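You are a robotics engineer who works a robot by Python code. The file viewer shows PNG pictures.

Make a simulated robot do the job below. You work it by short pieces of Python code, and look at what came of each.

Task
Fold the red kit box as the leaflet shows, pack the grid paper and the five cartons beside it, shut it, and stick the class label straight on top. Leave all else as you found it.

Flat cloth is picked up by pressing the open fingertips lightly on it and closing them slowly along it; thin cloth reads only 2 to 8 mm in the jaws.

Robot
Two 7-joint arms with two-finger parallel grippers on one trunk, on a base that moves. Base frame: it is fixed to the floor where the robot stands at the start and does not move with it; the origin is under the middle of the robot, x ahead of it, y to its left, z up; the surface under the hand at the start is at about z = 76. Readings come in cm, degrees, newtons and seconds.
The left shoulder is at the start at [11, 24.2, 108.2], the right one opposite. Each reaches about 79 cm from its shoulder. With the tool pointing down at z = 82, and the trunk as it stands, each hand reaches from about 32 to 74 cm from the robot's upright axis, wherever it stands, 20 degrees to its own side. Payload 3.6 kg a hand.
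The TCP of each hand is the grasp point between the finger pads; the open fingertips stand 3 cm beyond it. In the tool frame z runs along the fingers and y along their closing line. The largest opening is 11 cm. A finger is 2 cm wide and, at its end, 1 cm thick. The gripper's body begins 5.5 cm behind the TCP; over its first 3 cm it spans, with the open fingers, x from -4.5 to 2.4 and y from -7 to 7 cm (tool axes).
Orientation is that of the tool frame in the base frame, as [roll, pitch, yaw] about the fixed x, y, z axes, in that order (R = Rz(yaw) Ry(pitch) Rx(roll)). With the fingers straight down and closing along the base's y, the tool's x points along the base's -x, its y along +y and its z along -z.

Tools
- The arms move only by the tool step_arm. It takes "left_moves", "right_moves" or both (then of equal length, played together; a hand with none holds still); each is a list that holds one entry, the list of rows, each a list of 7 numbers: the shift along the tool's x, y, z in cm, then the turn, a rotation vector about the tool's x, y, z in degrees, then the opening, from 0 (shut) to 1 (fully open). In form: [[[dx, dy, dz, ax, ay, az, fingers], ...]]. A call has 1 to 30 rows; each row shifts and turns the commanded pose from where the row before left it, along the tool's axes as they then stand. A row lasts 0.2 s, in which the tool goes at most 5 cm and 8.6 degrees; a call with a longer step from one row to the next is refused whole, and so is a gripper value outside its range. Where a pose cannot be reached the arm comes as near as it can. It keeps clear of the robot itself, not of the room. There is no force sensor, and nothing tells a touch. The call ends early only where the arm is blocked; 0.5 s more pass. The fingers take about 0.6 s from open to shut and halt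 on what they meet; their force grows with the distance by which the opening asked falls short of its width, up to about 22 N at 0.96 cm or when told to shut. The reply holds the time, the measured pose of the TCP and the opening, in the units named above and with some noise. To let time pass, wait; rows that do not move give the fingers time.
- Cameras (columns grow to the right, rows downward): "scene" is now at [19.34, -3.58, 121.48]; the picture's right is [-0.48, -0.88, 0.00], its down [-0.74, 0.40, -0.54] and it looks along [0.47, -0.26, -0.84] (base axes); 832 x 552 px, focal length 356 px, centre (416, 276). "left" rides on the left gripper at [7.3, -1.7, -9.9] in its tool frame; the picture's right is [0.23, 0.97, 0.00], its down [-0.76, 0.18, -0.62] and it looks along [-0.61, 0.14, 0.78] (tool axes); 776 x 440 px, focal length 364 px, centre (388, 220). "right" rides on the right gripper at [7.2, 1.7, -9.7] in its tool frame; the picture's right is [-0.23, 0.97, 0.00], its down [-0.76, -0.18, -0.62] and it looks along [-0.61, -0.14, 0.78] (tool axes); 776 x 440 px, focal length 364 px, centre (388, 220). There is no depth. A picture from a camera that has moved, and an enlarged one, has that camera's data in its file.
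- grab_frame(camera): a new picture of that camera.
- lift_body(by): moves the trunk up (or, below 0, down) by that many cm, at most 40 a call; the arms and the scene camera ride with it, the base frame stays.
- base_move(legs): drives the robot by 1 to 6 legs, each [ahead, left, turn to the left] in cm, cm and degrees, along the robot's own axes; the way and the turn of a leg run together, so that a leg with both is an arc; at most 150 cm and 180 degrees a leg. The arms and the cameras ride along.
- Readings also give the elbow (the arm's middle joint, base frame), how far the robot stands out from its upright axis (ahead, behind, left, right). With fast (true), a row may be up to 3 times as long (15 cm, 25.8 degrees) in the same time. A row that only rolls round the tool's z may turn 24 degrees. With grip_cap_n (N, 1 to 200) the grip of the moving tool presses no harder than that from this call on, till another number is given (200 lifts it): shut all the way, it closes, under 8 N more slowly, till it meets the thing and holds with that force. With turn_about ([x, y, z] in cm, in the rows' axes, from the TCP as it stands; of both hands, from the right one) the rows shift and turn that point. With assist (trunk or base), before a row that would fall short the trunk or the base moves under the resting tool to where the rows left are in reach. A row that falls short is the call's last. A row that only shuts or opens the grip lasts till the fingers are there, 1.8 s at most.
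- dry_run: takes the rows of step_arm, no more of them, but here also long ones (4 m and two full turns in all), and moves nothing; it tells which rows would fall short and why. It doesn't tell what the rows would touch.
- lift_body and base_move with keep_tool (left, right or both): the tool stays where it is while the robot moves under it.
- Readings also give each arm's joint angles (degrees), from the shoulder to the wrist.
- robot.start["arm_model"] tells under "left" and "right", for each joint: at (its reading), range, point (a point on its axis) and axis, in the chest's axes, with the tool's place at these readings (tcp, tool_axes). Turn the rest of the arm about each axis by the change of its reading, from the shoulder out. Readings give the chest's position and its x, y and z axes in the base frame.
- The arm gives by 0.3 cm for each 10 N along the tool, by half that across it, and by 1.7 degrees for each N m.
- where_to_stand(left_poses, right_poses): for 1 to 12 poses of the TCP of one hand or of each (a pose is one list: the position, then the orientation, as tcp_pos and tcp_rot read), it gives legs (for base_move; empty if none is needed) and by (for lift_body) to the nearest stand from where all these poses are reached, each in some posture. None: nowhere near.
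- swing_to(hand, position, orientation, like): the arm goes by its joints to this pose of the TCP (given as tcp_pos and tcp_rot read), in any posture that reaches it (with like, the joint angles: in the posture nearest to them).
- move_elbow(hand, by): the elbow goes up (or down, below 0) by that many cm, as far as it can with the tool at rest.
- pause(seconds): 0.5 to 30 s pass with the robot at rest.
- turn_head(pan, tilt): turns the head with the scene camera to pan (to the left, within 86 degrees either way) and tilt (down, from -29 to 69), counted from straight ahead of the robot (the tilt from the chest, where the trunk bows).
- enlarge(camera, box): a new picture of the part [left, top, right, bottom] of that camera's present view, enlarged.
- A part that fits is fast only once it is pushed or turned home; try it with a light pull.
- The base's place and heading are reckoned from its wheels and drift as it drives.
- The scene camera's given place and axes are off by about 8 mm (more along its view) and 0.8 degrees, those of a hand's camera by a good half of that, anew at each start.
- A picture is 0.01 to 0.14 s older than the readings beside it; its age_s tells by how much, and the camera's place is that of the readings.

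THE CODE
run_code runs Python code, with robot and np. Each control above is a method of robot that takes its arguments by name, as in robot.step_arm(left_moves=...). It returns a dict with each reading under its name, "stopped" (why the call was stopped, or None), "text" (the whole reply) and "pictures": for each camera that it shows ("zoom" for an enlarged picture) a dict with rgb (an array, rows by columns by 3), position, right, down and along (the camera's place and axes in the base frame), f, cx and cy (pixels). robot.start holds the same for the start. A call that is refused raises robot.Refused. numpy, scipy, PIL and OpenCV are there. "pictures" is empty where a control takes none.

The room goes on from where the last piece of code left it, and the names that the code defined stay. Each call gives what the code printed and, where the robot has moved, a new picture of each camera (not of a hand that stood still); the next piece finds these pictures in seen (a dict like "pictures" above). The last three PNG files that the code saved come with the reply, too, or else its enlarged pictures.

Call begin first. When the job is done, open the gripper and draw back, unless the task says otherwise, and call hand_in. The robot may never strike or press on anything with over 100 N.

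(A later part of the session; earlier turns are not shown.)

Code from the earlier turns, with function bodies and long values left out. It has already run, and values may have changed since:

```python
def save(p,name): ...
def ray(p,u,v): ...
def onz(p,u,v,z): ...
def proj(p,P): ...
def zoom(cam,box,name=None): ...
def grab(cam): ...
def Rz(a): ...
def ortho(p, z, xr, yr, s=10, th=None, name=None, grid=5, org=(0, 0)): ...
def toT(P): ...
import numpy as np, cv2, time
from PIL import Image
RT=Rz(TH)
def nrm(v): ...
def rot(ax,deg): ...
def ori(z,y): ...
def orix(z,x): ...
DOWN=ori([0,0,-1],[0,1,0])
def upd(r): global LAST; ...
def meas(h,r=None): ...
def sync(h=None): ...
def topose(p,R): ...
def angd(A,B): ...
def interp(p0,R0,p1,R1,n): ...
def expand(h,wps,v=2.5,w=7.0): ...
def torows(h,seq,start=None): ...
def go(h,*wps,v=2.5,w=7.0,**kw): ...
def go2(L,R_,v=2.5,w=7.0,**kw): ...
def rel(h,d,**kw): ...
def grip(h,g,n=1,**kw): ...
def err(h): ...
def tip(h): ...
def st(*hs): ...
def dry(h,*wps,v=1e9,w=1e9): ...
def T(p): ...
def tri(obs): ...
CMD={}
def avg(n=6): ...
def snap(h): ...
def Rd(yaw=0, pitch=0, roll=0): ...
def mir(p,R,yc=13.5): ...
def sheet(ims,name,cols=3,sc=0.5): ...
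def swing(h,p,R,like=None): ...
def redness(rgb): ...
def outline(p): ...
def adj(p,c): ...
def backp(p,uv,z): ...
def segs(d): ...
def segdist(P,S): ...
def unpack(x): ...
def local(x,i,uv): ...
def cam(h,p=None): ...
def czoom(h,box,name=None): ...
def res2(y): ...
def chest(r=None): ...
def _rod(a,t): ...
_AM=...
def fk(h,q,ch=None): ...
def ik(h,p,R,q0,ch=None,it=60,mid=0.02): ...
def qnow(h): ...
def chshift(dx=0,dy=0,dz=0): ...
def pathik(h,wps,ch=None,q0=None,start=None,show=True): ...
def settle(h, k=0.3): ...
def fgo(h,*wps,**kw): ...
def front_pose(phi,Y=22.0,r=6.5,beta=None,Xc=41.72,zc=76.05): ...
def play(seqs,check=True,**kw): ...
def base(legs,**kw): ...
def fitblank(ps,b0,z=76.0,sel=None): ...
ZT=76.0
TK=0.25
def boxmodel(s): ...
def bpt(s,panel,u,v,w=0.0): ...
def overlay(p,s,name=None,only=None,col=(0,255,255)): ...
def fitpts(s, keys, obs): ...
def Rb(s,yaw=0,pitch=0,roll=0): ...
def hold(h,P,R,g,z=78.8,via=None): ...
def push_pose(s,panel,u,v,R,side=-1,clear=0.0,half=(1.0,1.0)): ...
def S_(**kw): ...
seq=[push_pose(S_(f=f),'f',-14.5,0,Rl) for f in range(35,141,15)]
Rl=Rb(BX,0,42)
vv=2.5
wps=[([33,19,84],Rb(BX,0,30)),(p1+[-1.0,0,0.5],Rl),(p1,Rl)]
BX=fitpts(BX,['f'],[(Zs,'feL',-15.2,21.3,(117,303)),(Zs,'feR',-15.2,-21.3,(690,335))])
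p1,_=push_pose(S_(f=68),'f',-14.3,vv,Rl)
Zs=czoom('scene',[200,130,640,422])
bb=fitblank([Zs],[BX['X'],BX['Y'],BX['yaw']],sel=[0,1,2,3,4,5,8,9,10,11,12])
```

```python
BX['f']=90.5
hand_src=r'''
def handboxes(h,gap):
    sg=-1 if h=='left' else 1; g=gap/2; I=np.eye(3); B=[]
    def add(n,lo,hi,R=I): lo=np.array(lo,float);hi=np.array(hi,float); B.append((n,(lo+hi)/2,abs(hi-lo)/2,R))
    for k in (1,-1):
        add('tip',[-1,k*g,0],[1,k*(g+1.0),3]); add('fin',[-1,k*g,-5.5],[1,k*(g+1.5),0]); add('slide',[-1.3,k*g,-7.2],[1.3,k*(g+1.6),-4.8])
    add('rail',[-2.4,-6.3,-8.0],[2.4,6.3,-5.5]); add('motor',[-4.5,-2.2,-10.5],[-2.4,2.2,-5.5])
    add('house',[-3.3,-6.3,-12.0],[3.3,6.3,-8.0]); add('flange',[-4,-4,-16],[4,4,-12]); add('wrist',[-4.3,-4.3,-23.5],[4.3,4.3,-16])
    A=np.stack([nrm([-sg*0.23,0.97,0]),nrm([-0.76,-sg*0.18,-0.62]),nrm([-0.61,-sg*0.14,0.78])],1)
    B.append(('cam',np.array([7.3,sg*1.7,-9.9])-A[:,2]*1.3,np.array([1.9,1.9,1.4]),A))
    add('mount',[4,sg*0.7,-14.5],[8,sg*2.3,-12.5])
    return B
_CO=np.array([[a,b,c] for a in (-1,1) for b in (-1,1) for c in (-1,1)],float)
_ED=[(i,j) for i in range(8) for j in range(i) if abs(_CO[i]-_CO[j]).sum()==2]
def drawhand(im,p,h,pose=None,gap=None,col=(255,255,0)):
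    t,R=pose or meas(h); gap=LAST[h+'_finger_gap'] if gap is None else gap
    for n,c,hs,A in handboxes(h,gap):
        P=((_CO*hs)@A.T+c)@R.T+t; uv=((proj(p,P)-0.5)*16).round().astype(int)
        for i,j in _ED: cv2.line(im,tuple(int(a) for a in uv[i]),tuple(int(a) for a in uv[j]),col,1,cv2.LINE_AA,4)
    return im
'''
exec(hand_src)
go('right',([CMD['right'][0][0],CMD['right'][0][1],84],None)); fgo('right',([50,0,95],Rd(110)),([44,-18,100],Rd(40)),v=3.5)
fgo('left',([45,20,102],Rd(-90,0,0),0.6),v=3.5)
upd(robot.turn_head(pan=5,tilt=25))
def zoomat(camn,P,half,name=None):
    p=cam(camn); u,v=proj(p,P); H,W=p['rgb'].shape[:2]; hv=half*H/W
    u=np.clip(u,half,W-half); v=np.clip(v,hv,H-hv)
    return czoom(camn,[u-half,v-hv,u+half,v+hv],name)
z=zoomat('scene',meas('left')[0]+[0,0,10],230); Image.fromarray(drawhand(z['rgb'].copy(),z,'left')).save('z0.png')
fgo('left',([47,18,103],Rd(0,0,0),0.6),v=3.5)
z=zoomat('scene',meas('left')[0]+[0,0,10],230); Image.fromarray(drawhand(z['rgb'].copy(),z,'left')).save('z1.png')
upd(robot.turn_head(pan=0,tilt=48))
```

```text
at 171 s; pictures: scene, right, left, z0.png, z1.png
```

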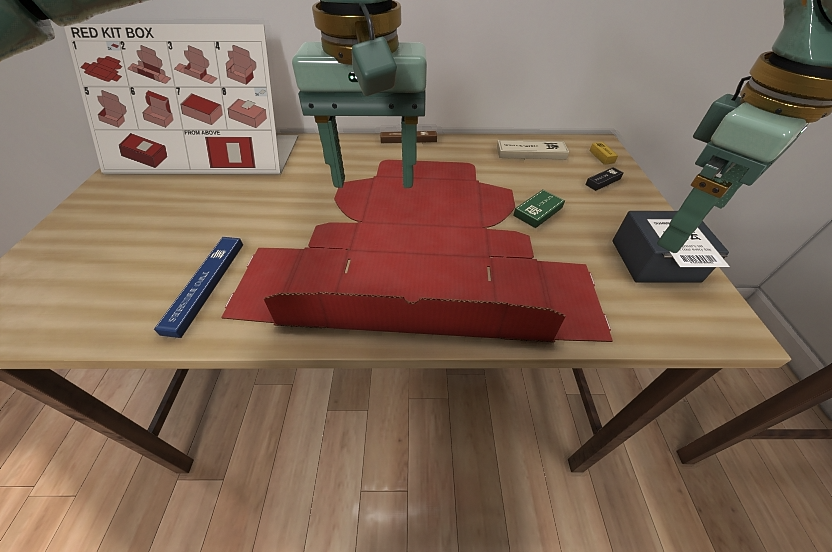

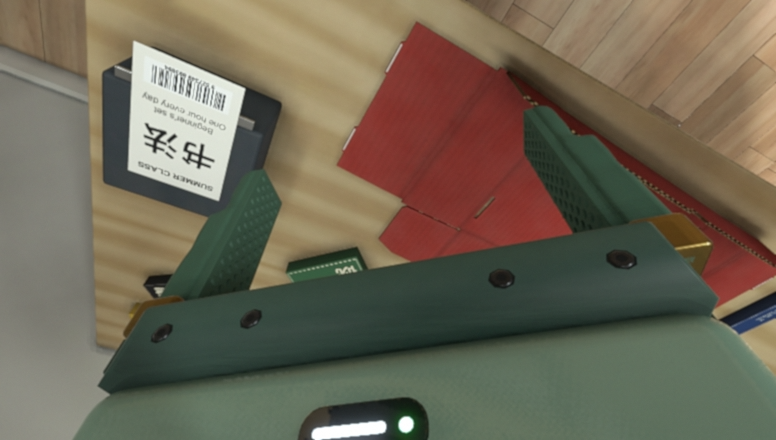

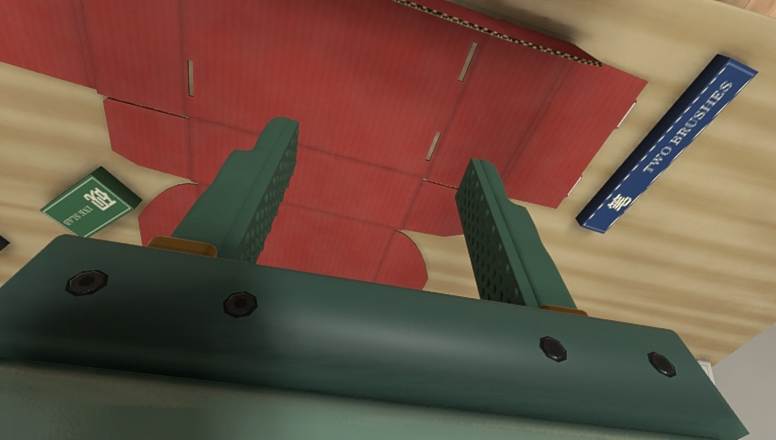

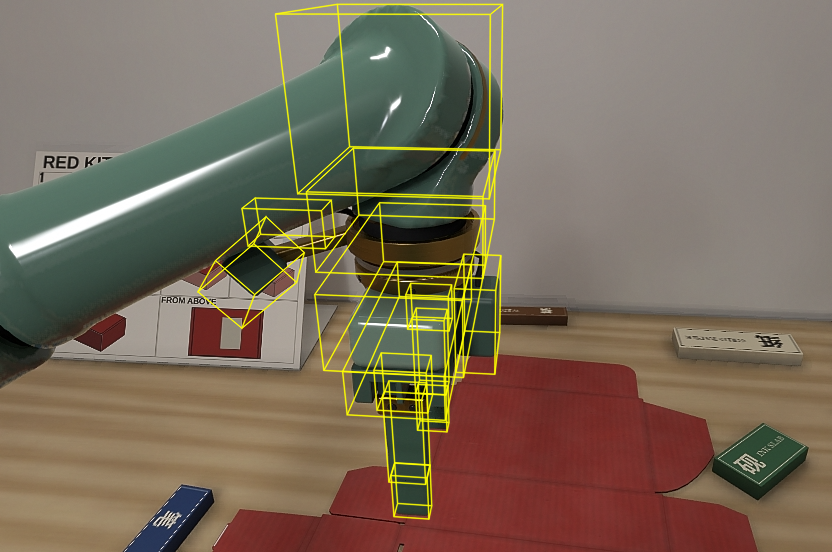

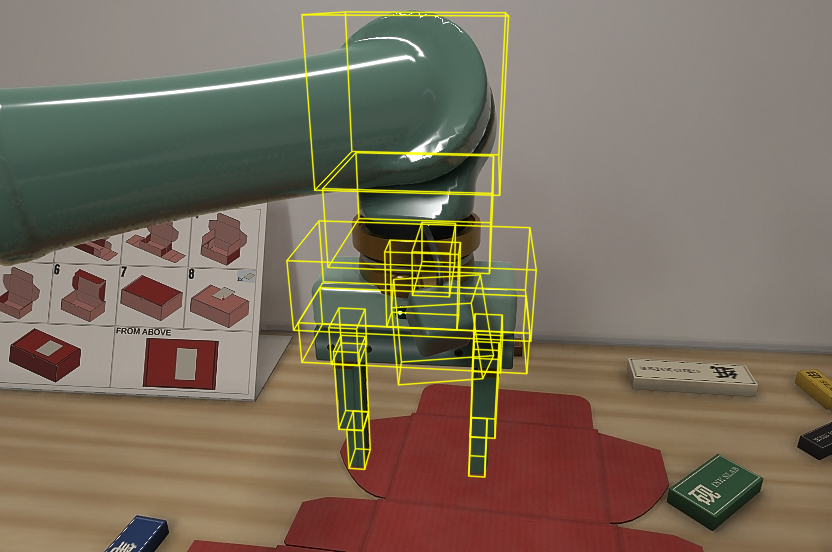

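```python
col_src=r'''
def handboxes(h,gap):
    sg=-1 if h=='left' else 1; g=gap/2; I=np.eye(3); B=[]
    def add(n,lo,hi,R=I): lo=np.array(lo,float);hi=np.array(hi,float); B.append((n,(lo+hi)/2,abs(hi-lo)/2,R))
    for k in (1,-1):
        t='+' if k>0 else '-'
        add('tip'+t,[-1,k*g,0],[1,k*(g+1.0),3]); add('fin'+t,[-1,k*g,-5.5],[1,k*(g+1.45),0]); add('slide',[-1.3,k*g,-7.5],[1.3,k*(g+1.5),-5.0])
    add('rail',[-2.3,-5.9,-8.0],[2.3,5.9,-5.5]); add('motor',[-4.5,-2.2,-10.8],[-2.3,2.2,-5.5])
    add('house',[-2.7,-5.9,-11.5],[2.7,5.9,-8.0]); add('flange',[-3.7,-3.7,-16],[3.7,3.7,-11.5])
    A=np.stack([nrm([-sg*0.23,0.97,0]),nrm([-0.76,-sg*0.18,-0.62]),nrm([-0.61,-sg*0.14,0.78])],1)
    B.append(('cam',np.array([7.3,sg*1.7,-9.9])-A[:,2]*1.4,np.array([1.7,1.7,1.4]),A))
    add('mount',[3.5,sg*0.5,-14.0],[8,sg*2.3,-12.0])
    return B
from matplotlib.path import Path as _Path
_PS={}
def panelpts():
    if not _PS:
        for n,P in boxmodel(dict(X=0,Y=0,yaw=0))[0].items():
            if n.startswith('slot'): continue
            P=P[:,:2]; lo=P.min(0);hi=P.max(0)
            G=np.stack(np.meshgrid(np.arange(lo[0],hi[0],0.8),np.arange(lo[1],hi[1],0.8)),-1).reshape(-1,2); G=G[_Path(P).contains_points(G)]
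            E=[np.linspace(a,b,int(np.linalg.norm(b-a)/0.35)+2) for a,b in zip(P,np.roll(P,-1,0))]
            Q=np.vstack([G]+E); _PS[n]=np.c_[Q,np.zeros(len(Q))]
    return _PS
def boxcloud(s):
    fr=boxmodel(s)[1]; P=[];N=[]
    for n,Q in panelpts().items(): P.append(Q@fr[n][0].T+fr[n][1]); N+=[n]*len(Q)
    return np.vstack(P),np.array(N)
def sdbox(P,c,hs,A):
    q=abs((P-c)@A)-hs; return np.linalg.norm(np.maximum(q,0),axis=-1)+np.minimum(q.max(-1),0)
def sdcap(P,a,b,r):
    t=np.clip((P-a)@(b-a)/max(1e-9,(b-a)@(b-a)),0,1); return np.linalg.norm(P-a-t[:,None]*(b-a),axis=1)-r
_EP=np.vstack([np.linspace(_CO[i],_CO[j],7) for i,j in _ED])
def handcloud(h,pose,gap):
    t,R=pose; P=[];N=[]
    for n,c,hs,A in handboxes(h,gap): P.append(((_EP*hs)@A.T+c)@R.T+t); N+=[n]*len(_EP)
    return np.vstack(P),np.array(N)
def caps(pose,pts):
    t,R=pose; w=t-19*R[:,2]; C=[('wrist',w,w,4.9)]
    if pts is not None: C+=[('fore',w,pts[3],4.5),('elbow',pts[3],pts[3],6.0),('upper',pts[3],pts[1],5.5)]
    return C
OBST={}
def clear(h,pose,gap,s,pts=None,other=None,cloud=None,lim=1.0,skip=()):
    t,R=pose; res={}
    def put(k,d):
        if d<lim and d<res.get(k,99) and not any(x in k for x in skip): res[k]=round(float(d),2)
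    clouds=[]
    if s is not None or cloud is not None: clouds.append((cloud or boxcloud(s))+(TK/2,))
    if other is not None:
        oh,op,og,opts=other; P,N=handcloud(oh,op,og); clouds.append((P,np.char.add('O',N),0))
    for P,N,pad in clouds:
        near=np.linalg.norm(P-(t-6*R[:,2]),axis=1)<15; Q=(P[near]-t)@R; Nn=N[near]
        if len(Q):
            for n,c,hs,A in handboxes(h,gap):
                d=sdbox(Q,c,hs,A)-pad
                for nn in set(Nn[d<lim]): put(n+':'+nn,d[Nn==nn].min())
        for n,a,b,r in caps(pose,pts):
            d=sdcap(P,a,b,r)-pad; i=d.argmin(); put(n+':'+N[i],d[i])
    HP,HN=handcloud(h,pose,gap)
    CP=[(n,np.linspace(a,b,10),r) for n,a,b,r in caps(pose,pts)]
    for on,(c,hs,A) in OBST.items():
        d=sdbox(HP,c,hs,A); i=d.argmin(); put(HN[i]+':'+on,d[i])
        if on=='table':
            m=~np.char.startswith(HN,'tip'); i=d[m].argmin(); put(HN[m][i]+':'+on,d[m][i])
        for n,Q,r in CP: put(n+':'+on,sdbox(Q,c,hs,A).min()-r)
    if other is not None:
        for n2,a,b,r in caps(op,opts):
            d=sdcap(HP,a,b,r); i=d.argmin(); put(HN[i]+':O'+n2,d[i])
            for n,Q,r1 in CP: put(n+':O'+n2,sdcap(Q,a,b,r).min()-r1)
    return res
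def obst(n,c,size,yaw=0): OBST[n]=(np.array([c[0],c[1],ZT+size[2]/2]),np.array(size)/2,rot([0,0,1],yaw))
def check(h,items,ch=None,q0=None,other=None,lim=1.0,skip=(),start=None):
    # items: (label,pose,gap,state)
    q=qnow(h) if q0 is None else np.array(q0,float); prev=start
    for lab,pose,gap,s in items:
        steps=[pose] if prev is None else interp(*prev,*pose,max(1,int(np.linalg.norm(prev[0]-pose[0])/6),int(angd(prev[1],pose[1])/15)))
        worst=0
        for a,b in steps: q,e,mg,pts=ik(h,a,b,q,ch,it=30 if prev is not None else 80); worst=max(worst,e)
        prev=pose
        print(lab,pose[0].round(1),'ik %.1f mg %.0f'%(worst,mg),q.round(0).astype(int),'elb',pts[3].round(0).astype(int),clear(h,pose,gap,s,pts,other,lim=lim,skip=skip))
    return q
'''
try:
    exec(col_src)
except Exception as e:
    print(e)
    col_src=col_src.replace("from matplotlib.path import Path as _Path","""class _Path:
    def __init__(s,P): s.P=P.astype(np.float32).reshape(-1,1,2)
    def contains_points(s,G): return np.array([cv2.pointPolygonTest(s.P,(float(a),float(b)),False)>0 for a,b in G],bool)""")
    exec(col_src)
fgo('left',([40,42,100],DOWN),v=4)
S=czoom('scene',[130,110,770,535])
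ortho(S,76.0,(35,110),(-45,62),s=10,th=0,name='o0.png');
```

```text
No module named 'matplotlib'
at 173 s; pictures: scene, left, o0.png
```

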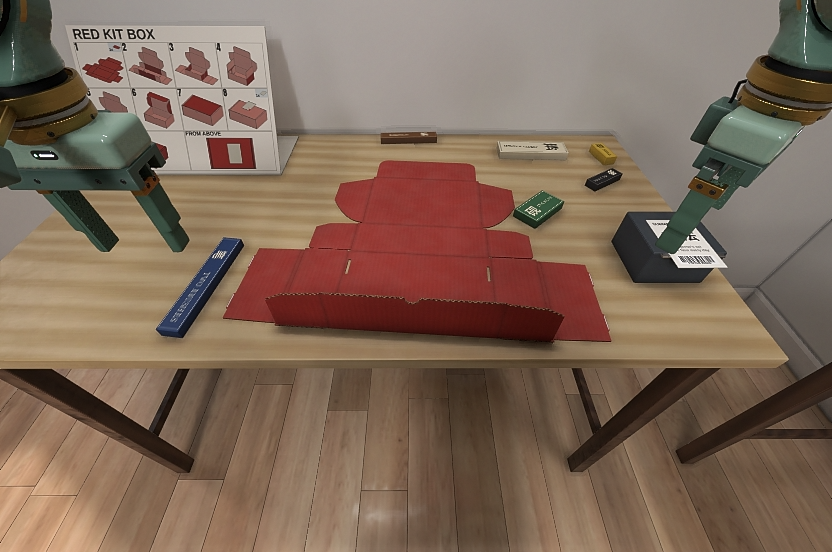

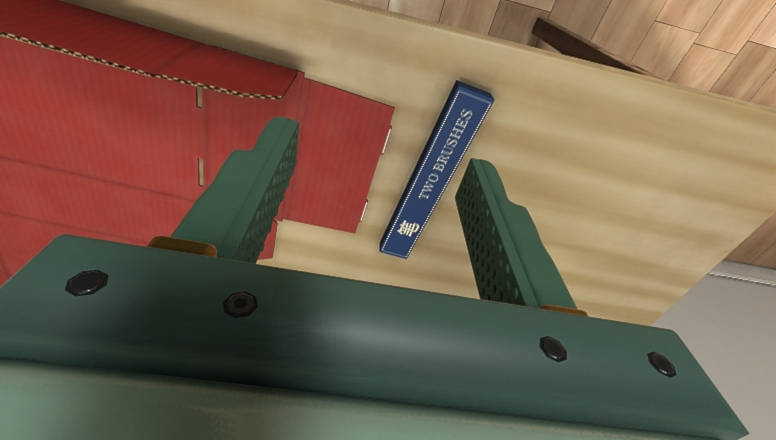

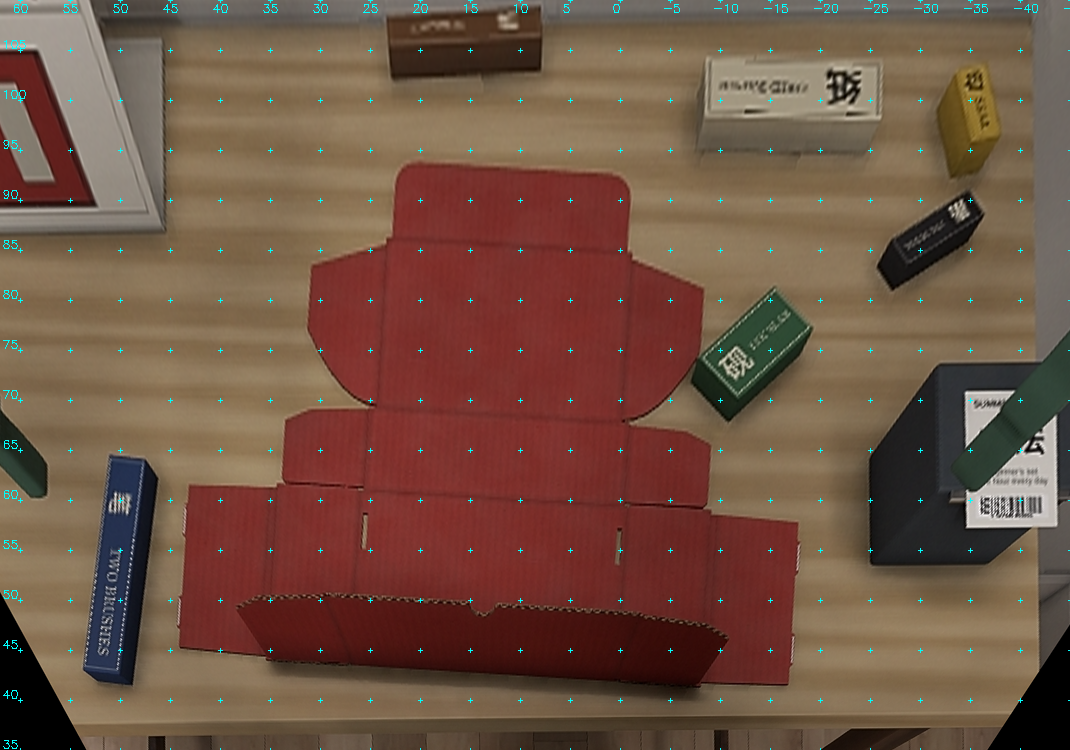

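```python
OBST['table']=(np.array([72.7,20,74.5]),np.array([35,61.5,1.5]),np.eye(3))
OBST['wall']=(np.array([113,20,120]),np.array([5,200,120]),np.eye(3))
obst('blue',(52.3,49.5),(21.5,3.8,2.3),-6); obst('green',(74,-13),(10.6,5.3,2.6),-45); obst('disp',(59,-31),(12,12.5,9.8)); obst('leaf',(96.5,66),(20,41,31))
B0=dict(X=50.0,Y=13.3,yaw=0,f=90.5)
def lidpose(s,b,slope=14,ar=0.15,gap=11.0,u=18.4,v=11.0,turn=None,camsign=1):
    t=dict(s,b=b); Rp,tt=boxmodel(t)[1]['b']
    Rw=Rp if turn is None else boxmodel(dict(s,b=turn))[1]['b'][0]
    er,ey,nin=Rw.T; sl=np.radians(slope)
    R=orix(-ey*np.cos(sl)-nin*np.sin(sl)-ar*er,camsign*er)
    k=-np.sign(R[:,1]@nin)
    P=Rp@np.array([u,v,-TK/2])+tt
    return P-R@np.array([0,k*gap/2,3.0]),R
rng=np.random.default_rng(0)
def postures(h,pose,ch,n=25):
    out=[]
    for i in range(n):
        lo,hi=_AM[h]['rng'].T; q0=np.r_[rng.uniform([40,0,-130,40],[130,70,-40,120]),rng.uniform(lo[4:],hi[4:])*0.9]
        q,e,mg,pts=ik(h,*pose,q0,ch,it=60)
        if e<0.2 and not any(abs(q-o[0]).max()<35 for o in out): out.append((q,mg,pts[3]))
    return out
for dx in (6,12):
  ch=chshift(dx)
  for cs in (1,-1):
    print('dx',dx,'cam',cs)
    for q,mg,e in postures('left',lidpose(B0,10,camsign=cs),ch,12): print('   ',q.round(0),round(mg),e.round(0))
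```

```text
dx 6 cam 1
dx 6 cam -1
dx 12 cam 1
dx 12 cam -1
at 173 s; pictures: none, as the robot has not moved
```

```python
for cs in (1,-1):
    ps=lidpose(B0,10,camsign=cs); print(ps, 'wrist',ps[0]-19*ps[1][:,2])
    for dx in (6,12,18):
        q,e,mg,pts=ik('left',*ps,qnow('left'),chshift(dx),it=100); print(dx,q.round(0),e,pts[1],np.linalg.norm(pts[1]-(ps[0]-19*ps[1][:,2])))
print(chest())
```

```text
(array([67.66, 25.85, 83.73]), array([[ 0.98, -0.17, -0.1 ],
       [-0.14, -0.24, -0.96],
       [ 0.14,  0.96, -0.26]])) wrist [69.65 44.08 88.69]
6 [  80.   10.  -41.   18.  151. -110.  171.] 13.891633030174802 [  6.72  37.39 108.35] 66.2617355400058
12 [  82.    8.  -38.    8.  151. -116.  171.] 7.51294982282181 [ 12.72  37.39 108.35] 60.59303945054735
18 [ 169.  -22.  -31.    3.  142. -139. -171.] 103.78479571436114 [ 18.72  37.39 108.35] 54.99468395161032
(array([67.66, 25.85, 83.73]), array([[-0.98,  0.17, -0.1 ],
       [ 0.14,  0.24, -0.96],
       [-0.14, -0.96, -0.26]])) wrist [69.65 44.08 88.69]
6 [  86.    6.  -41.    3.  152. -115.   12.] 6.276230361891922 [  6.72  37.39 108.35] 66.26173554000582
12 [  80.    5.    7.   11.  110. -122.   18.] 0.3165437606472562 [ 12.72  37.39 108.35] 60.59303945054735
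18 [  57.   19.  -23.   59.  139. -109.   33.] 0.004853591571931004 [ 18.72  37.39 108.35] 54.99468395161033
(array([ -0.91,  13.2 , 108.81]), array([[ 0.97, -0.01,  0.25],
       [ 0.01,  1.  ,  0.  ],
       [-0.25,  0.  ,  0.97]]))
at 173 s; pictures: none, as the robot has not moved
```

```python
def robot_xyh():
    x,y,hd=LAST['robot x, y, heading']; p=RT.T@np.array([x,y,0]); return p[0],p[1],hd+20
def chstand(X,Y,hd,dz=0):
    x,y,h0=robot_xyh(); t,R=chest(); Q=rot([0,0,1],hd-h0)
    return Q@(t-[x,y,0])+[X,Y,dz],Q@R
def pinchfront(s,v=0,depth=6.0):
    Rp,t=boxmodel(s)[1]['f']; P=Rp@np.array([-17.03+depth,v,0])+t
    R=orix(Rp[:,0],-Rp[:,1]); return P-3*R[:,2],R
for stand in [(6,14,-15),(4,16,-25),(8,16,-25)]:
    ch=chstand(*stand); print('STAND',stand)
    ps=postures('left',lidpose(B0,10),ch,14)
    for q,mg,e in ps: print('   ',q.round(0),round(mg),e.round(0))
    ps=[p for p in ps if p[2][1]>35]
    if ps:
        q0=max(ps,key=lambda p:p[1])[0]
        check('left',[(b,lidpose(B0,b),11,dict(B0,b=b)) for b in (10,30,60,80,100)],ch,q0)
    pf=pinchfront(B0)
    check('right',[('pinch',pf,0.3,None),('up',(pf[0]+[0,0,8],pf[1]),0.3,None),('hold',(np.array([53.5,14,79.2]),Rd(0,12)),11,dict(B0,b=100))],ch,[100,20,-90,100,120,-100,10])
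```

```text
STAND (6, 14, -15)
    [ 71.  60. -77.  75. -40.  74. -43.] 69 [45. 55. 99.]
    [ 105.   55. -132.   75. -143.  -73.  155.] 15 [ 49.  53. 107.]
    [  39.   28.    5.   75.  139. -117. -136.] 25 [41. 45. 85.]
10 [67.7 25.8 83.7] ik 0.0 mg 69 [ 70  60 -76  75 -40  74 -43] elb [45 55 99] {'tip-:dL': -0.5, 'tip-:lid': -0.31, 'tip-:beL': 0.76, 'tip-:b': 0.26, 'fin-:dL': -0.72, 'slide:dL': 0.96, 'tip-:table': 0.59, 'fin-:table': 0.95}
30 [64.5 25.8 86.3] ik 0.0 mg 51 [ 65  70 -70  93 -37  58 -53] elb [ 41  59 101] {'tip-:dL': -0.5, 'tip-:lid': -0.31, 'tip-:beL': 0.76, 'tip-:b': 0.26, 'fin-:dL': -0.72, 'slide:dL': 0.96}
60 [58.6 25.8 87.9] ik 0.0 mg 30 [ 50  82 -62 114 -22  37 -85] elb [ 37  62 103] {'tip-:dL': -0.5, 'tip-:lid': -0.31, 'tip-:beL': 0.76, 'tip-:b': 0.26, 'fin-:dL': -0.72, 'slide:dL': 0.96}
80 [54.6 25.8 87.1] ik 0.0 mg 21 [  34   87  -56  123    3   30 -130] elb [ 35  64 105] {'tip-:dL': -0.5, 'tip-:lid': -0.31, 'tip-:beL': 0.76, 'tip-:b': 0.26, 'fin-:dL': -0.72, 'slide:dL': 0.96}
100 [51.1 25.8 85.1] ik 1.0 mg 1 [  -1   84  -29  126   18   32 -171] elb [ 33  64 103] {'tip-:dL': -0.5, 'tip-:lid': -0.31, 'tip-:beL': 0.76, 'tip-:b': 0.26, 'fin-:dL': -0.72, 'slide:dL': 0.96}
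pinch [41.3 13.3 81.5] ik 0.0 mg 19 [  99   -4 -100  106  112  -99   37] elb [ 42 -15 105] {}
up [41.3 13.3 89.5] ik 0.0 mg 19 [ 109   -4  -93  108  126 -103   38] elb [ 42 -16 111] {}
hold [53.5 14.  79.2] ik 0.0 mg 15 [  95   -8 -100   86   98  -94  110] elb [ 42 -13 103] {'tip+:base': -0.16, 'tip-:base': -0.16, 'motor:lid': 0.17, 'wrist:lid': 0.23, 'fore:lid': 0.63, 'tip+:table': 0.06}
STAND (4, 16, -25)
    [ 55.  71. -62.  78. -37.  73. -45.] 66 [ 45.  55. 100.]
    [  30.   33.   17.   78.  141. -118. -136.] 23 [41. 45. 84.]
    [ 82.  73. -99.  78. -21.  71. -55.] 48 [ 47.  55. 103.]
    [ 100.   70. -124.   78. -150.  -72.  157.] 14 [ 48.  54. 106.]
    [ 113.   18.  144.   78.   40.  138. -130.] 3 [ 56.  31. 110.]
10 [67.7 25.8 83.7] ik 0.0 mg 66 [ 55  71 -62  78 -38  73 -45] elb [ 45  55 100] {'tip-:dL': -0.5, 'tip-:lid': -0.31, 'tip-:beL': 0.76, 'tip-:b': 0.26, 'fin-:dL': -0.72, 'slide:dL': 0.96, 'tip-:table': 0.59, 'fin-:table': 0.95}
30 [64.5 25.8 86.3] ik 0.0 mg 48 [ 47  81 -56  96 -28  57 -60] elb [ 42  58 103] {'tip-:dL': -0.5, 'tip-:lid': -0.31, 'tip-:beL': 0.76, 'tip-:b': 0.26, 'fin-:dL': -0.72, 'slide:dL': 0.96}
60 [58.6 25.8 87.9] ik 0.0 mg 28 [  38   95  -59  116    5   39 -111] elb [ 39  61 109] {'tip-:dL': -0.5, 'tip-:lid': -0.31, 'tip-:beL': 0.76, 'tip-:b': 0.26, 'fin-:dL': -0.72, 'slide:dL': 0.96}
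80 [54.6 25.8 87.1] ik 0.0 mg 17 [  49   98  -79  124   25   38 -155] elb [ 38  62 110] {'tip-:dL': -0.5, 'tip-:lid': -0.31, 'tip-:beL': 0.76, 'tip-:b': 0.26, 'fin-:dL': -0.72, 'slide:dL': 0.96}
100 [51.1 25.8 85.1] ik 6.1 mg 1 [  93   98 -130  127   29   40 -171] elb [ 36  62 107] {'tip-:dL': -0.5, 'tip-:lid': -0.31, 'tip-:beL': 0.76, 'tip-:b': 0.26, 'fin-:dL': -0.72, 'slide:dL': 0.96}
pinch [41.3 13.3 81.5] ik 0.0 mg 11 [  97  -12  -98   95  114 -101   24] elb [ 35 -15 104] {}
up [41.3 13.3 89.5] ik 0.0 mg 11 [ 107  -12  -92   96  126 -106   27] elb [ 35 -15 110] {}
hold [53.5 14.  79.2] ik 0.0 mg 4 [ 90 -19 -96  69  96 -95  95] elb [ 35 -11 101] {'tip+:base': -0.16, 'tip-:base': -0.16, 'motor:lid': 0.17, 'wrist:lid': 0.23, 'fore:lid': 0.63, 'tip+:table': 0.06}
STAND (8, 16, -25)
    [ 80.  79. -98.  90. -19.  65. -54.] 49 [ 49.  57. 104.]
    [ 106.   76. -130.   90. -153.  -65.  153.] 11 [ 50.  56. 107.]
    [ 26.  71. -28.  90. -47.  70. -37.] 54 [45. 57. 97.]
10 [67.7 25.8 83.7] ik 0.0 mg 54 [ 26  71 -28  90 -47  70 -37] elb [45 57 97] {'tip-:dL': -0.5, 'tip-:lid': -0.31, 'tip-:beL': 0.76, 'tip-:b': 0.26, 'fin-:dL': -0.72, 'slide:dL': 0.96, 'tip-:table': 0.59, 'fin-:table': 0.95}
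30 [64.5 25.8 86.3] ik 0.0 mg 39 [  3  83 -13 105 -30  52 -58] elb [ 44  60 103] {'tip-:dL': -0.5, 'tip-:lid': -0.31, 'tip-:beL': 0.76, 'tip-:b': 0.26, 'fin-:dL': -0.72, 'slide:dL': 0.96}
60 [58.6 25.8 87.9] ik 0.0 mg 20 [  16  103  -46  124   24   41 -133] elb [ 44  60 113] {'tip-:dL': -0.5, 'tip-:lid': -0.31, 'tip-:beL': 0.76, 'tip-:b': 0.26, 'fin-:dL': -0.72, 'slide:dL': 0.96}
80 [54.6 25.8 87.1] ik 0.0 mg 4 [  43  101  -80  131   33   39 -168] elb [ 41  62 112] {'tip-:dL': -0.5, 'tip-:lid': -0.31, 'tip-:beL': 0.76, 'tip-:b': 0.26, 'fin-:dL': -0.72, 'slide:dL': 0.96}
100 [51.1 25.8 85.1] ik 4.1 mg 1 [ 112  108 -146  132   16   34 -171] elb [ 34  64 105] {'tip-:dL': -0.5, 'tip-:lid': -0.31, 'tip-:beL': 0.76, 'tip-:b': 0.26, 'fin-:dL': -0.72, 'slide:dL': 0.96}
pinch [41.3 13.3 81.5] ik 0.0 mg 12 [  98  -11 -100  103  113 -100   31] elb [ 39 -15 104] {}
up [41.3 13.3 89.5] ik 0.0 mg 12 [ 108  -11  -92  105  126 -104   34] elb [ 39 -15 110] {}
hold [53.5 14.  79.2] ik 0.0 mg 7 [ 92 -16 -98  81  96 -97 104] elb [ 39 -13 101] {'tip+:base': -0.16, 'tip-:base': -0.16, 'motor:lid': 0.17, 'wrist:lid': 0.23, 'fore:lid': 0.63, 'tip+:table': 0.06}
at 173 s; pictures: none, as the robot has not moved
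```

```python
def Rside(s,slope,yaw,k=1,roll=0):
    # fingers point from side k (+1 left) to the box's middle, 'slope' down, 'yaw' toward the robot; camera toward the robot
    sl,ya=np.radians([slope,yaw]); z=np.array([-np.sin(ya)*np.cos(sl),-k*np.cos(ya)*np.cos(sl),-np.sin(sl)])
    return rot([0,0,1],s['yaw'])@rot(z,roll)@orix(z,[-1,0,0])
def backpush(s,b,R,u=18.3,v=11.0): return push_pose(dict(s,b=b),'b',u,v,R)
for stand in [(6,14,-12)]:
    ch=chstand(*stand); print('STAND',stand)
    hp=(np.array([53.0,11.3,79.2]),Rd(0,12))
    qr=check('right',[('pinch',pinchfront(B0),0.3,None),('hold',hp,11,dict(B0,b=100))],ch,[100,20,-90,100,120,-100,10])
    oth=('right',hp,11,fk('right',qr,ch)[2])
    it=[('pre',(np.array([55,42,95.]),Rd(0,0,-30)),0,None)]+[(b,backpush(B0,b,Rside(B0,sl,18)),0,dict(B0,b=b)) for b,sl in ((15,30),(30,18),(45,15),(60,15),(80,18),(100,20))]
    ql=check('left',it,ch,qnow('left'),other=oth)
    hp2=(bpt(B0,'base',0,-25)+[0,0,3.1],Rd(90,0))
    qr=check('right',[('hold2',hp2,11,dict(B0,b=b)) for b in (100,120,139)],ch,qr)
    oth=('right',hp2,11,fk('right',qr,ch)[2])
    ql=check('left',[(b,backpush(B0,b,Rside(B0,sl,18)),0,dict(B0,b=b)) for b,sl in ((100,20),(120,27),(139,35))],ch,ql,other=oth)
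```

```text
STAND (6, 14, -12)
pinch [41.3 13.3 81.5] ik 0.0 mg 22 [  99   -1 -101  109  112  -98   39] elb [ 43 -15 105] {}
hold [53.  11.3 79.2] ik 0.0 mg 25 [  95    2 -100   95   97  -95  114] elb [ 43 -16 103] {'tip+:base': -0.05, 'tip-:base': -0.05, 'motor:lid': 0.66, 'wrist:lid': 0.73, 'tip+:table': 0.06}
pre [55. 42. 95.] ik 0.0 mg 19 [108  94 -88 117 145 -94  62] elb [ 30  66 109] {}
15 [69.1 26.8 78.8] ik 0.0 mg 16 [  62   38  -42   55  148 -108   39] elb [46 48 93] {'tip+:dL': -0.03, 'tip+:lid': 0.28, 'tip+:b': 0.79, 'fin+:dL': -0.78, 'fin+:lid': 0.98, 'slide:dL': 0.25, 'tip-:dL': -0.57, 'tip-:lid': -0.57, 'tip-:b': 0.47, 'fin-:dL': -0.21, 'fin-:lid': 0.47, 'rail:dL': -0.46, 'motor:dL': -0.81, 'house:dL': 0.86, 'rail:table': 0.21}
30 [68.6 27.  80.5] ik 0.0 mg 12 [  57   31  -23   49  152 -124   43] elb [46 46 90] {'tip+:dL': 0.48, 'tip+:lid': 0.69, 'tip+:b': 0.93, 'fin+:dL': 0.08, 'slide:dL': -0.86, 'tip-:dL': -0.15, 'tip-:lid': -0.07, 'tip-:b': 0.76, 'fin-:dL': -0.77, 'fin-:lid': 0.75, 'rail:dL': -1.24, 'motor:dL': -0.31, 'house:dL': -0.14, 'rail:table': 0.45}
45 [67.5 27.1 82.6] ik 0.0 mg 9 [  53   32  -18   57  155 -124   47] elb [44 47 89] {'tip+:dL': 0.72, 'tip+:lid': 0.69, 'tip+:b': 0.9, 'fin+:dL': 0.79, 'tip-:dL': 0.04, 'tip-:lid': 0.02, 'tip-:b': 0.89, 'fin-:dL': -0.09, 'slide:dL': -0.09, 'rail:dL': -1.33, 'house:dL': -0.65}
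60 [65.7 27.1 84.5] ik 0.0 mg 9 [  49   35  -16   67  155 -122   51] elb [43 48 88] {'tip+:dL': 0.61, 'tip+:lid': 0.56, 'tip+:b': 0.83, 'fin+:dL': 0.91, 'tip-:dL': 0.17, 'tip-:lid': 0.04, 'tip-:b': 0.91, 'fin-:dL': 0.21, 'slide:dL': 0.54, 'rail:dL': -1.2, 'house:dL': -0.13}
80 [62.5 27.  86.3] ik 0.0 mg 11 [  43   39  -14   82  153 -116   56] elb [40 51 88] {'tip+:dL': 0.4, 'tip+:lid': 0.31, 'tip+:b': 0.39, 'fin+:dL': 0.93, 'tip-:dL': 0.32, 'tip-:lid': 0.14, 'fin-:dL': 0.71, 'rail:dL': 0.06, 'house:dL': 0.23}
100 [59.1 27.  86.8] ik 0.0 mg 13 [  36   42  -11   93  151 -111   58] elb [38 53 88] {'tip+:dL': 0.22, 'tip+:lid': 0.08, 'tip+:b': 0.49, 'fin+:dL': 0.97, 'tip-:dL': 0.5, 'tip-:lid': 0.29}
hold2 [ 50.  -11.7  79.2] ik 0.0 mg 34 [  91   40  -92  110  107 -100    0] elb [ 33 -35 102] {'tip+:iR': -0.03, 'tip-:iR': -0.03, 'tip+:table': 0.22}
hold2 [ 50.  -11.7  79.2] ik 0.0 mg 34 [  91   40  -92  110  107 -101    0] elb [ 33 -35 102] {'tip+:iR': -0.03, 'tip-:iR': -0.03, 'motor:dR': 0.73, 'tip+:table': 0.22}
hold2 [ 50.  -11.7  79.2] ik 0.0 mg 34 [  90   40  -92  110  107 -101    0] elb [ 33 -35 102] {'tip+:iR': -0.03, 'tip-:iR': -0.03, 'tip+:table': 0.22}
100 [59.1 27.  86.8] ik 0.0 mg 13 [  36   43  -12   93  151 -110   58] elb [38 53 88] {'tip+:dL': 0.22, 'tip+:lid': 0.08, 'tip+:b': 0.49, 'fin+:dL': 0.97, 'tip-:dL': 0.5, 'tip-:lid': 0.29}
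120 [55.9 26.8 86.5] ik 0.0 mg 19 [  31   47  -11  104  145 -105   62] elb [36 55 88] {'tip+:dL': 0.24, 'tip+:lid': 0.18, 'tip+:b': 0.81, 'tip-:dL': 0.87, 'tip-:lid': 0.56}
139 [53.  26.6 85.1] ik 0.0 mg 27 [  27   51  -13  113  137 -100   67] elb [34 57 89] {'tip+:dL': 0.26, 'tip+:lid': 0.02, 'tip+:b': 0.81, 'tip-:lid': 0.71}
at 173 s; pictures: none, as the robot has not moved
```

```python
def minclear(h,pose,gap,cloud,skip=('tip',),lim=1.2):
    t,R=pose; P,N=cloud; near=np.linalg.norm(P-(t-6*R[:,2]),axis=1)<16; Q=(P[near]-t)@R; m=lim
    for n,c,hs,A in handboxes(h,gap):
        if any(n.startswith(k) for k in skip): continue
        if len(Q): m=min(m,sdbox(Q,c,hs,A).min()-TK/2+(0.6 if n.startswith('fin') else 0))
        m=min(m,(((_CO*hs)@A.T+c)@R.T+t)[:,2].min()-ZT)
    return m
import itertools
for b in (20,30,45,60,80,100,120,139):
    cl=boxcloud(dict(B0,b=b)); out=[]
    for v in (12.0,13.3):
      best=[]
      for sl,ya,ro in itertools.product((10,15,20,25,30,35),(0,8,16,24),(-30,-15,0,15,30)):
        ps=backpush(B0,b,Rside(B0,sl,ya,1,ro),u=19.0,v=v); m=minclear('left',ps,0,cl)
        best.append((round(m-0.01*abs(ro)-0.01*ya,2),round(m,2),sl,ya,ro))
      print(b,v,[tuple(float(a) for a in x[1:]) for x in sorted(best)[::-1][:4]])
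```

```text
20 12.0 [(-0.07, 30.0, 0.0, 0.0), (-0.12, 35.0, 0.0, 0.0), (-0.12, 25.0, 0.0, 0.0), (0.01, 35.0, 0.0, 15.0)]
20 13.3 [(0.34, 25.0, 0.0, 0.0), (0.14, 25.0, 8.0, 0.0), (0.05, 30.0, 0.0, 0.0), (0.19, 30.0, 0.0, -15.0)]
30 12.0 [(-0.14, 15.0, 0.0, 0.0), (-0.19, 35.0, 0.0, 0.0), (-0.05, 15.0, 0.0, 15.0), (-0.2, 20.0, 0.0, 0.0)]
30 13.3 [(0.17, 30.0, 0.0, 0.0), (0.23, 25.0, 0.0, 15.0), (0.19, 20.0, 0.0, 15.0), (0.31, 20.0, 0.0, 30.0)]
45 12.0 [(-0.04, 10.0, 0.0, 0.0), (-0.24, 15.0, 0.0, 0.0), (-0.11, 10.0, 0.0, 15.0), (-0.12, 10.0, 0.0, -15.0)]
45 13.3 [(0.33, 10.0, 8.0, 0.0), (0.48, 10.0, 16.0, 15.0), (0.35, 10.0, 8.0, -15.0), (0.04, 10.0, 0.0, 0.0)]
60 12.0 [(0.93, 10.0, 24.0, -30.0), (0.55, 15.0, 24.0, -30.0), (-0.09, 10.0, 0.0, 15.0), (-0.29, 10.0, 0.0, 0.0)]
60 13.3 [(0.5, 10.0, 8.0, 0.0), (0.63, 10.0, 8.0, -15.0), (0.91, 10.0, 24.0, -30.0), (0.43, 10.0, 16.0, 0.0)]
80 12.0 [(1.09, 10.0, 24.0, 0.0), (1.2, 25.0, 24.0, -15.0), (1.2, 20.0, 24.0, -15.0), (1.2, 15.0, 24.0, -15.0)]
80 13.3 [(1.2, 10.0, 24.0, 0.0), (1.09, 10.0, 16.0, 0.0), (1.2, 10.0, 16.0, -15.0), (1.16, 10.0, 16.0, 15.0)]
100 12.0 [(1.2, 35.0, 16.0, 0.0), (1.2, 30.0, 16.0, 0.0), (1.2, 25.0, 16.0, 0.0), (1.2, 20.0, 16.0, 0.0)]
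100 13.3 [(1.2, 20.0, 8.0, 0.0), (1.2, 15.0, 8.0, 0.0), (1.2, 10.0, 8.0, 0.0), (1.2, 35.0, 16.0, 0.0)]
120 12.0 [(1.18, 30.0, 0.0, 0.0), (1.2, 30.0, 8.0, 0.0), (1.2, 25.0, 8.0, 0.0), (1.2, 20.0, 8.0, 0.0)]
120 13.3 [(1.2, 35.0, 0.0, 0.0), (1.16, 30.0, 0.0, 0.0), (1.2, 35.0, 8.0, 0.0), (1.2, 30.0, 8.0, 0.0)]
139 12.0 [(1.2, 35.0, 0.0, 0.0), (1.2, 30.0, 0.0, 0.0), (1.2, 25.0, 0.0, 0.0), (1.2, 35.0, 8.0, 0.0)]
139 13.3 [(1.2, 35.0, 0.0, 0.0), (1.2, 30.0, 0.0, 0.0), (1.2, 25.0, 0.0, 0.0), (1.2, 35.0, 8.0, 0.0)]
at 173 s; pictures: none, as the robot has not moved
```

```python
def goto_stand(X,Y,hd,**kw):
    x,y,h0=robot_xyh(); d=rot([0,0,1],-h0)@np.array([X-x,Y-y,0])
    legs=[[float(d[0]),float(d[1]),0]]
    if abs(hd-h0)>0.5: legs.append([0,0,float(hd-h0)])
    base(legs,**kw)
go2([([32,48,102],DOWN)],[([42,-14,100],Rd(60))],v=4)
goto_stand(6,14,-12)
upd(robot.turn_head(pan=12,tilt=58))
S=cam('scene')
SELS=[0,1,2,3,4,5,8,9,10,11,12]
for h in ('scene','left','right'): print(h,fitblank([cam(h)],[BX['X'],BX['Y'],BX['yaw']],sel=SELS))
bb=fitblank([S],[BX['X'],BX['Y'],BX['yaw']],sel=SELS)[0]; BX.update(X=bb[0],Y=bb[1],yaw=bb[2])
overlay(S,BX,'z0.png'); st()
```

```text
robot [ 6.33 13.93  0.  ] -12.299999999999997
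scene (array([51.52, 13.34, -3.39]), np.int64(194), np.float64(0.051))
left (array([51.32, 13.24, -3.38]), np.int64(90), np.float64(0.05))
right (array([51.63, 13.27, -3.49]), np.int64(71), np.float64(0.063))
left tcp [ 55.08  38.5  101.95] z [-0.  0. -1.] y [0.23 0.97 0.  ] gap 6.61 err [-0.05  0.08  0.04] [0. 0. 0.] q [133.4, 72.8, -98.3, 119.3, 153.4, -128.9, 93.4] elb [ 38.67  61.35 113.54]
right tcp [ 50.86 -24.1  100.11] z [ 0.  0. -1.] y [-0.73  0.68 -0.  ] gap 11.01 err [0. 0. 0.] [0. 0. 0.] q [126.5, 52.8, -99.7, 102.0, 143.6, -116.5, 28.3] elb [ 26.28 -38.74 115.73]
at 180 s; pictures: scene, right, left, z0.png
```

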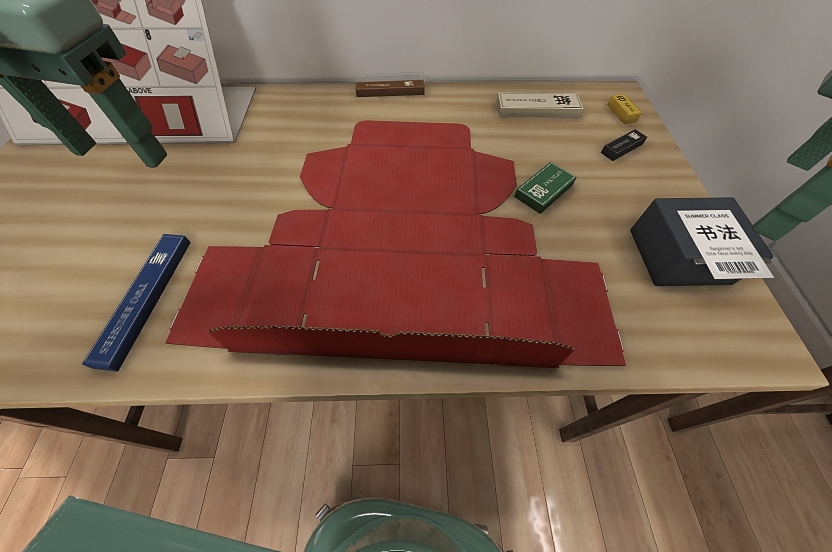

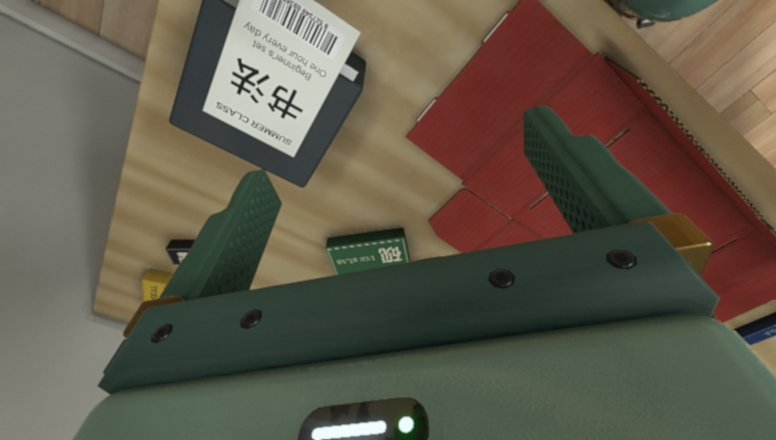

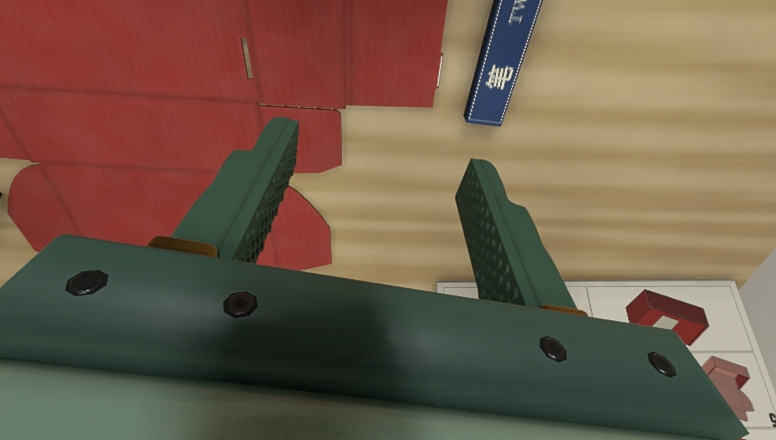

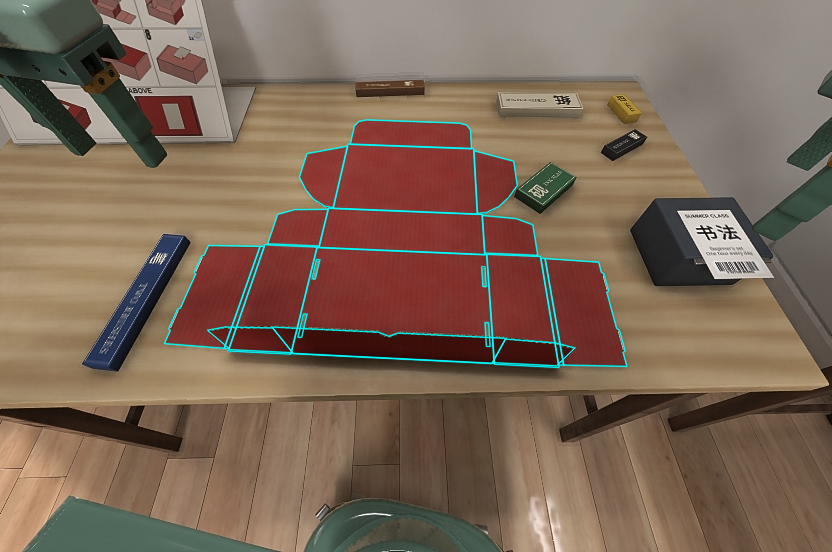

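```python
pf=pinchfront(BX)
fgo('right',([44,0,98],Rd(80),0.3),(pf[0]+[0,0,10],pf[1]),v=3.5); fgo('right',(pf[0]+[0,0,7],pf[1])); 
go('right',pf); grip('right',0.0); st('right')
p1=pinchfront(B0)
go('right',(pf[0]+[0,0,0.5],pf[1]),(p1[0]+[0,0,0.5],p1[1]),v=0.6,w=1.0)
go('right',(p1[0]+[0,0,8],p1[1]),v=1.0); st('right')
fgo('left',([57,44,94],Rd(0,0,-35),0.0),v=3)
ps=backpush(B0,20,Rside(B0,25,2),u=19,v=13.3); print(ps[0])
fgo('left',(ps[0]+[0,12,4],ps[1]),v=3); st('left')
```

```text
right tcp [42.95 13.73 81.46] z [-0.01  0.   -1.  ] y [-1.    0.06  0.01] gap 0.27 err [ 0.06 -0.12  0.01] [0.01 0.1  0.09] q [103.1, -2.7, -103.6, 104.7, 113.3, -92.1, 36.3] elb [ 43.15 -14.42 107.06]
right tcp [41.38 13.21 89.61] z [-0.01 -0.   -1.  ] y [-1.    0.    0.01] gap 0.27 err [ 0.03 -0.09  0.16] [-0.1 -0.1 -0.2] q [113.6, -0.9, -96.7, 110.7, 125.9, -96.4, 37.5] elb [ 42.52 -15.37 113.  ]
[68.93 29.32 79.66]
left tcp [68.87 41.34 83.53] z [-0.04 -0.91 -0.42] y [-0.    0.42 -0.91] gap 0.02 err [-0.04  0.02 -0.09] [ 0.    0.16 -0.11] q [54.8, 57.7, -37.3, 58.5, 163.9, -105.1, 28.7] elb [41.08 57.38 95.89]
at 194 s; pictures: scene, right, left
```

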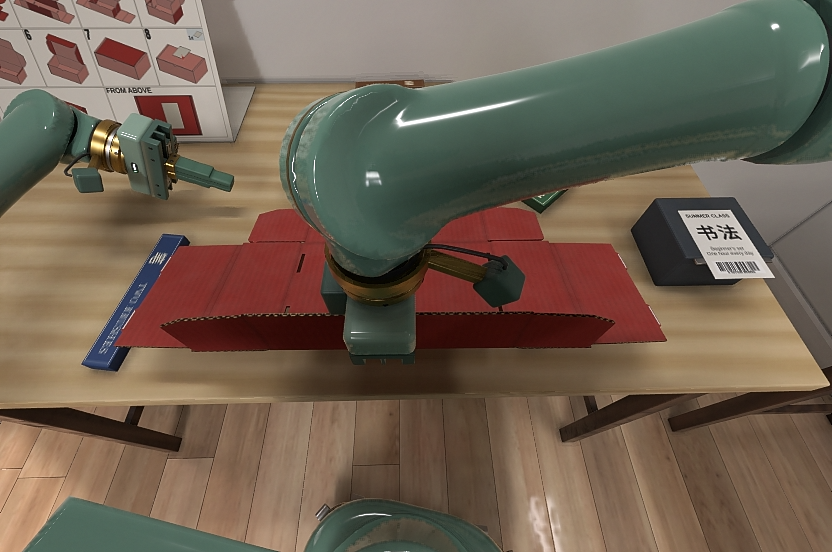

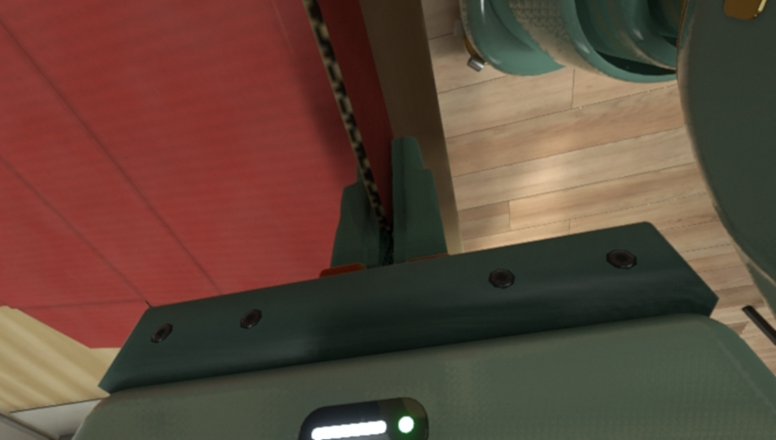

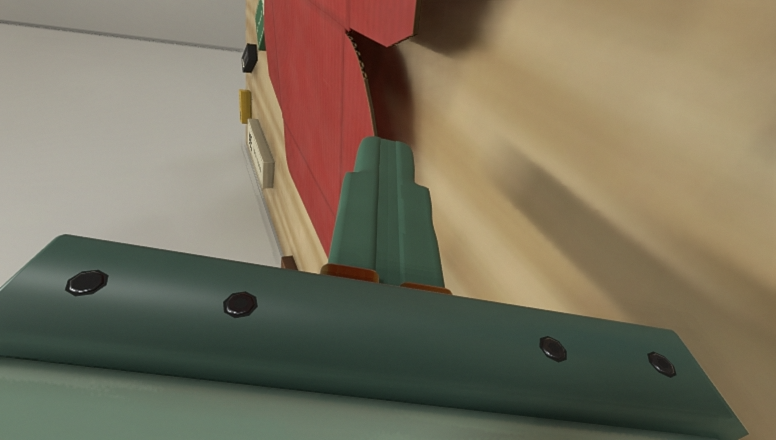

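```python
Lc=cam('left'); Sc=cam('scene')
Zl=czoom('left',[260,0,480,125],'z0.png'); Zs=czoom('scene',[100,180,340,339],'z1.png')
print(tri([(Lc,414,36),(Sc,259,215)]),tri([(Lc,386,47),(Sc,278,209)]))
for v in (12.25,13.05):
    o,dd=ray(Lc,347,30); print(o+dd*((13.3+v-o[1])/dd[1]))
```

```text
(array([64.43, 34.56, 80.01]), [array([ 1.6, -1.4]), array([ 0.1, -0.5])]) (array([65.63, 31.93, 79.93]), [array([ 0.4, -0.3]), array([ 0. , -0.1])])
[66.32 25.55 79.63]
[66.18 26.35 79.95]
at 194 s; pictures: z0.png, z1.png
```

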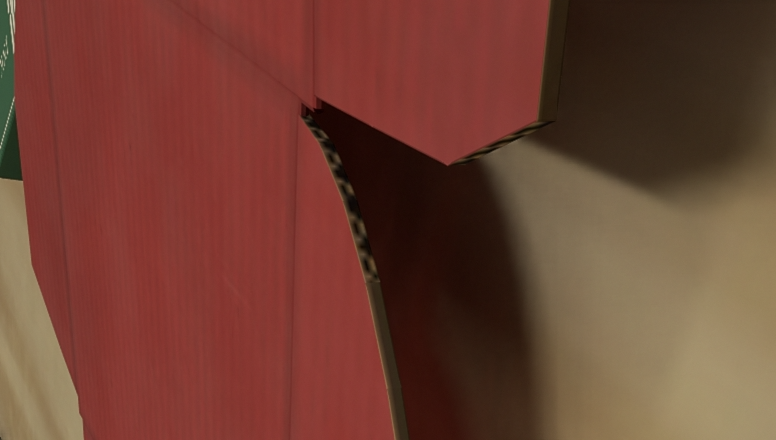

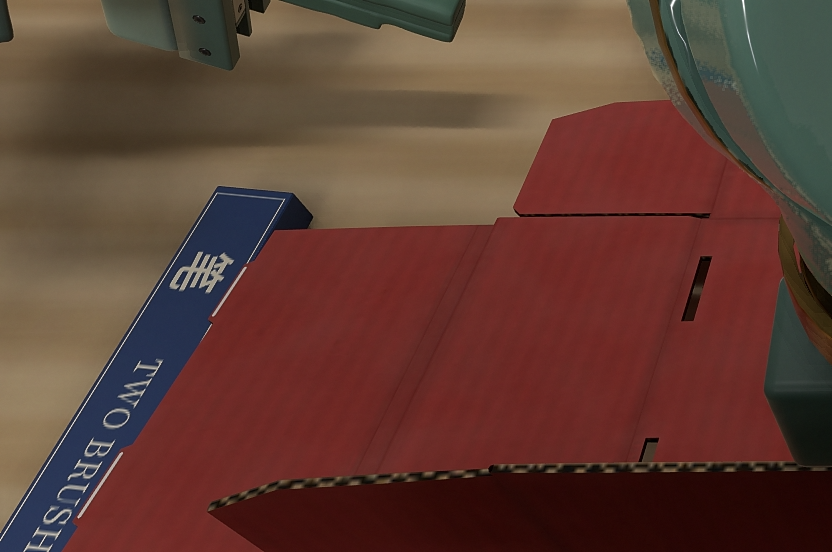

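```python
go('right',(p1[0]+[0,0,11.5],p1[1]),v=1.0)
SCH=np.array([(20,25,2),(30,19,4),(45,11,8),(60,10,10),(80,12,14),(100,20,14),(120,28,12),(139,33,10)],float)
def barc(s,b,u=19.0,v=13.3):
    return backpush(s,b,Rside(s,np.interp(b,SCH[:,0],SCH[:,1]),np.interp(b,SCH[:,0],SCH[:,2])),u,v)
ps=barc(B0,22); print(ps[0])
wps=[(ps[0]+[0,8,0.3],ps[1]),ps]
print(dry('left',*wps,*[barc(B0,b) for b in range(30,140,8)]))
r=upd(robot.move_elbow(hand='left',by=-4)); st('left')
print(dry('left',*wps,*[barc(B0,b) for b in range(30,140,8)]))
```

```text
[68.88 29.34 79.93]
every row is in reach
left tcp [68.86 41.35 83.52] z [-0.04 -0.91 -0.42] y [-0.    0.42 -0.91] gap 0.02 err [-0.05  0.02 -0.1 ] [-0.1   0.07 -0.11] q [47.6, 48.4, -12.2, 58.4, 152.1, -118.7, 41.4] elb [40.78 54.91 92.25]
every row is in reach
at 196 s; pictures: scene, right
```

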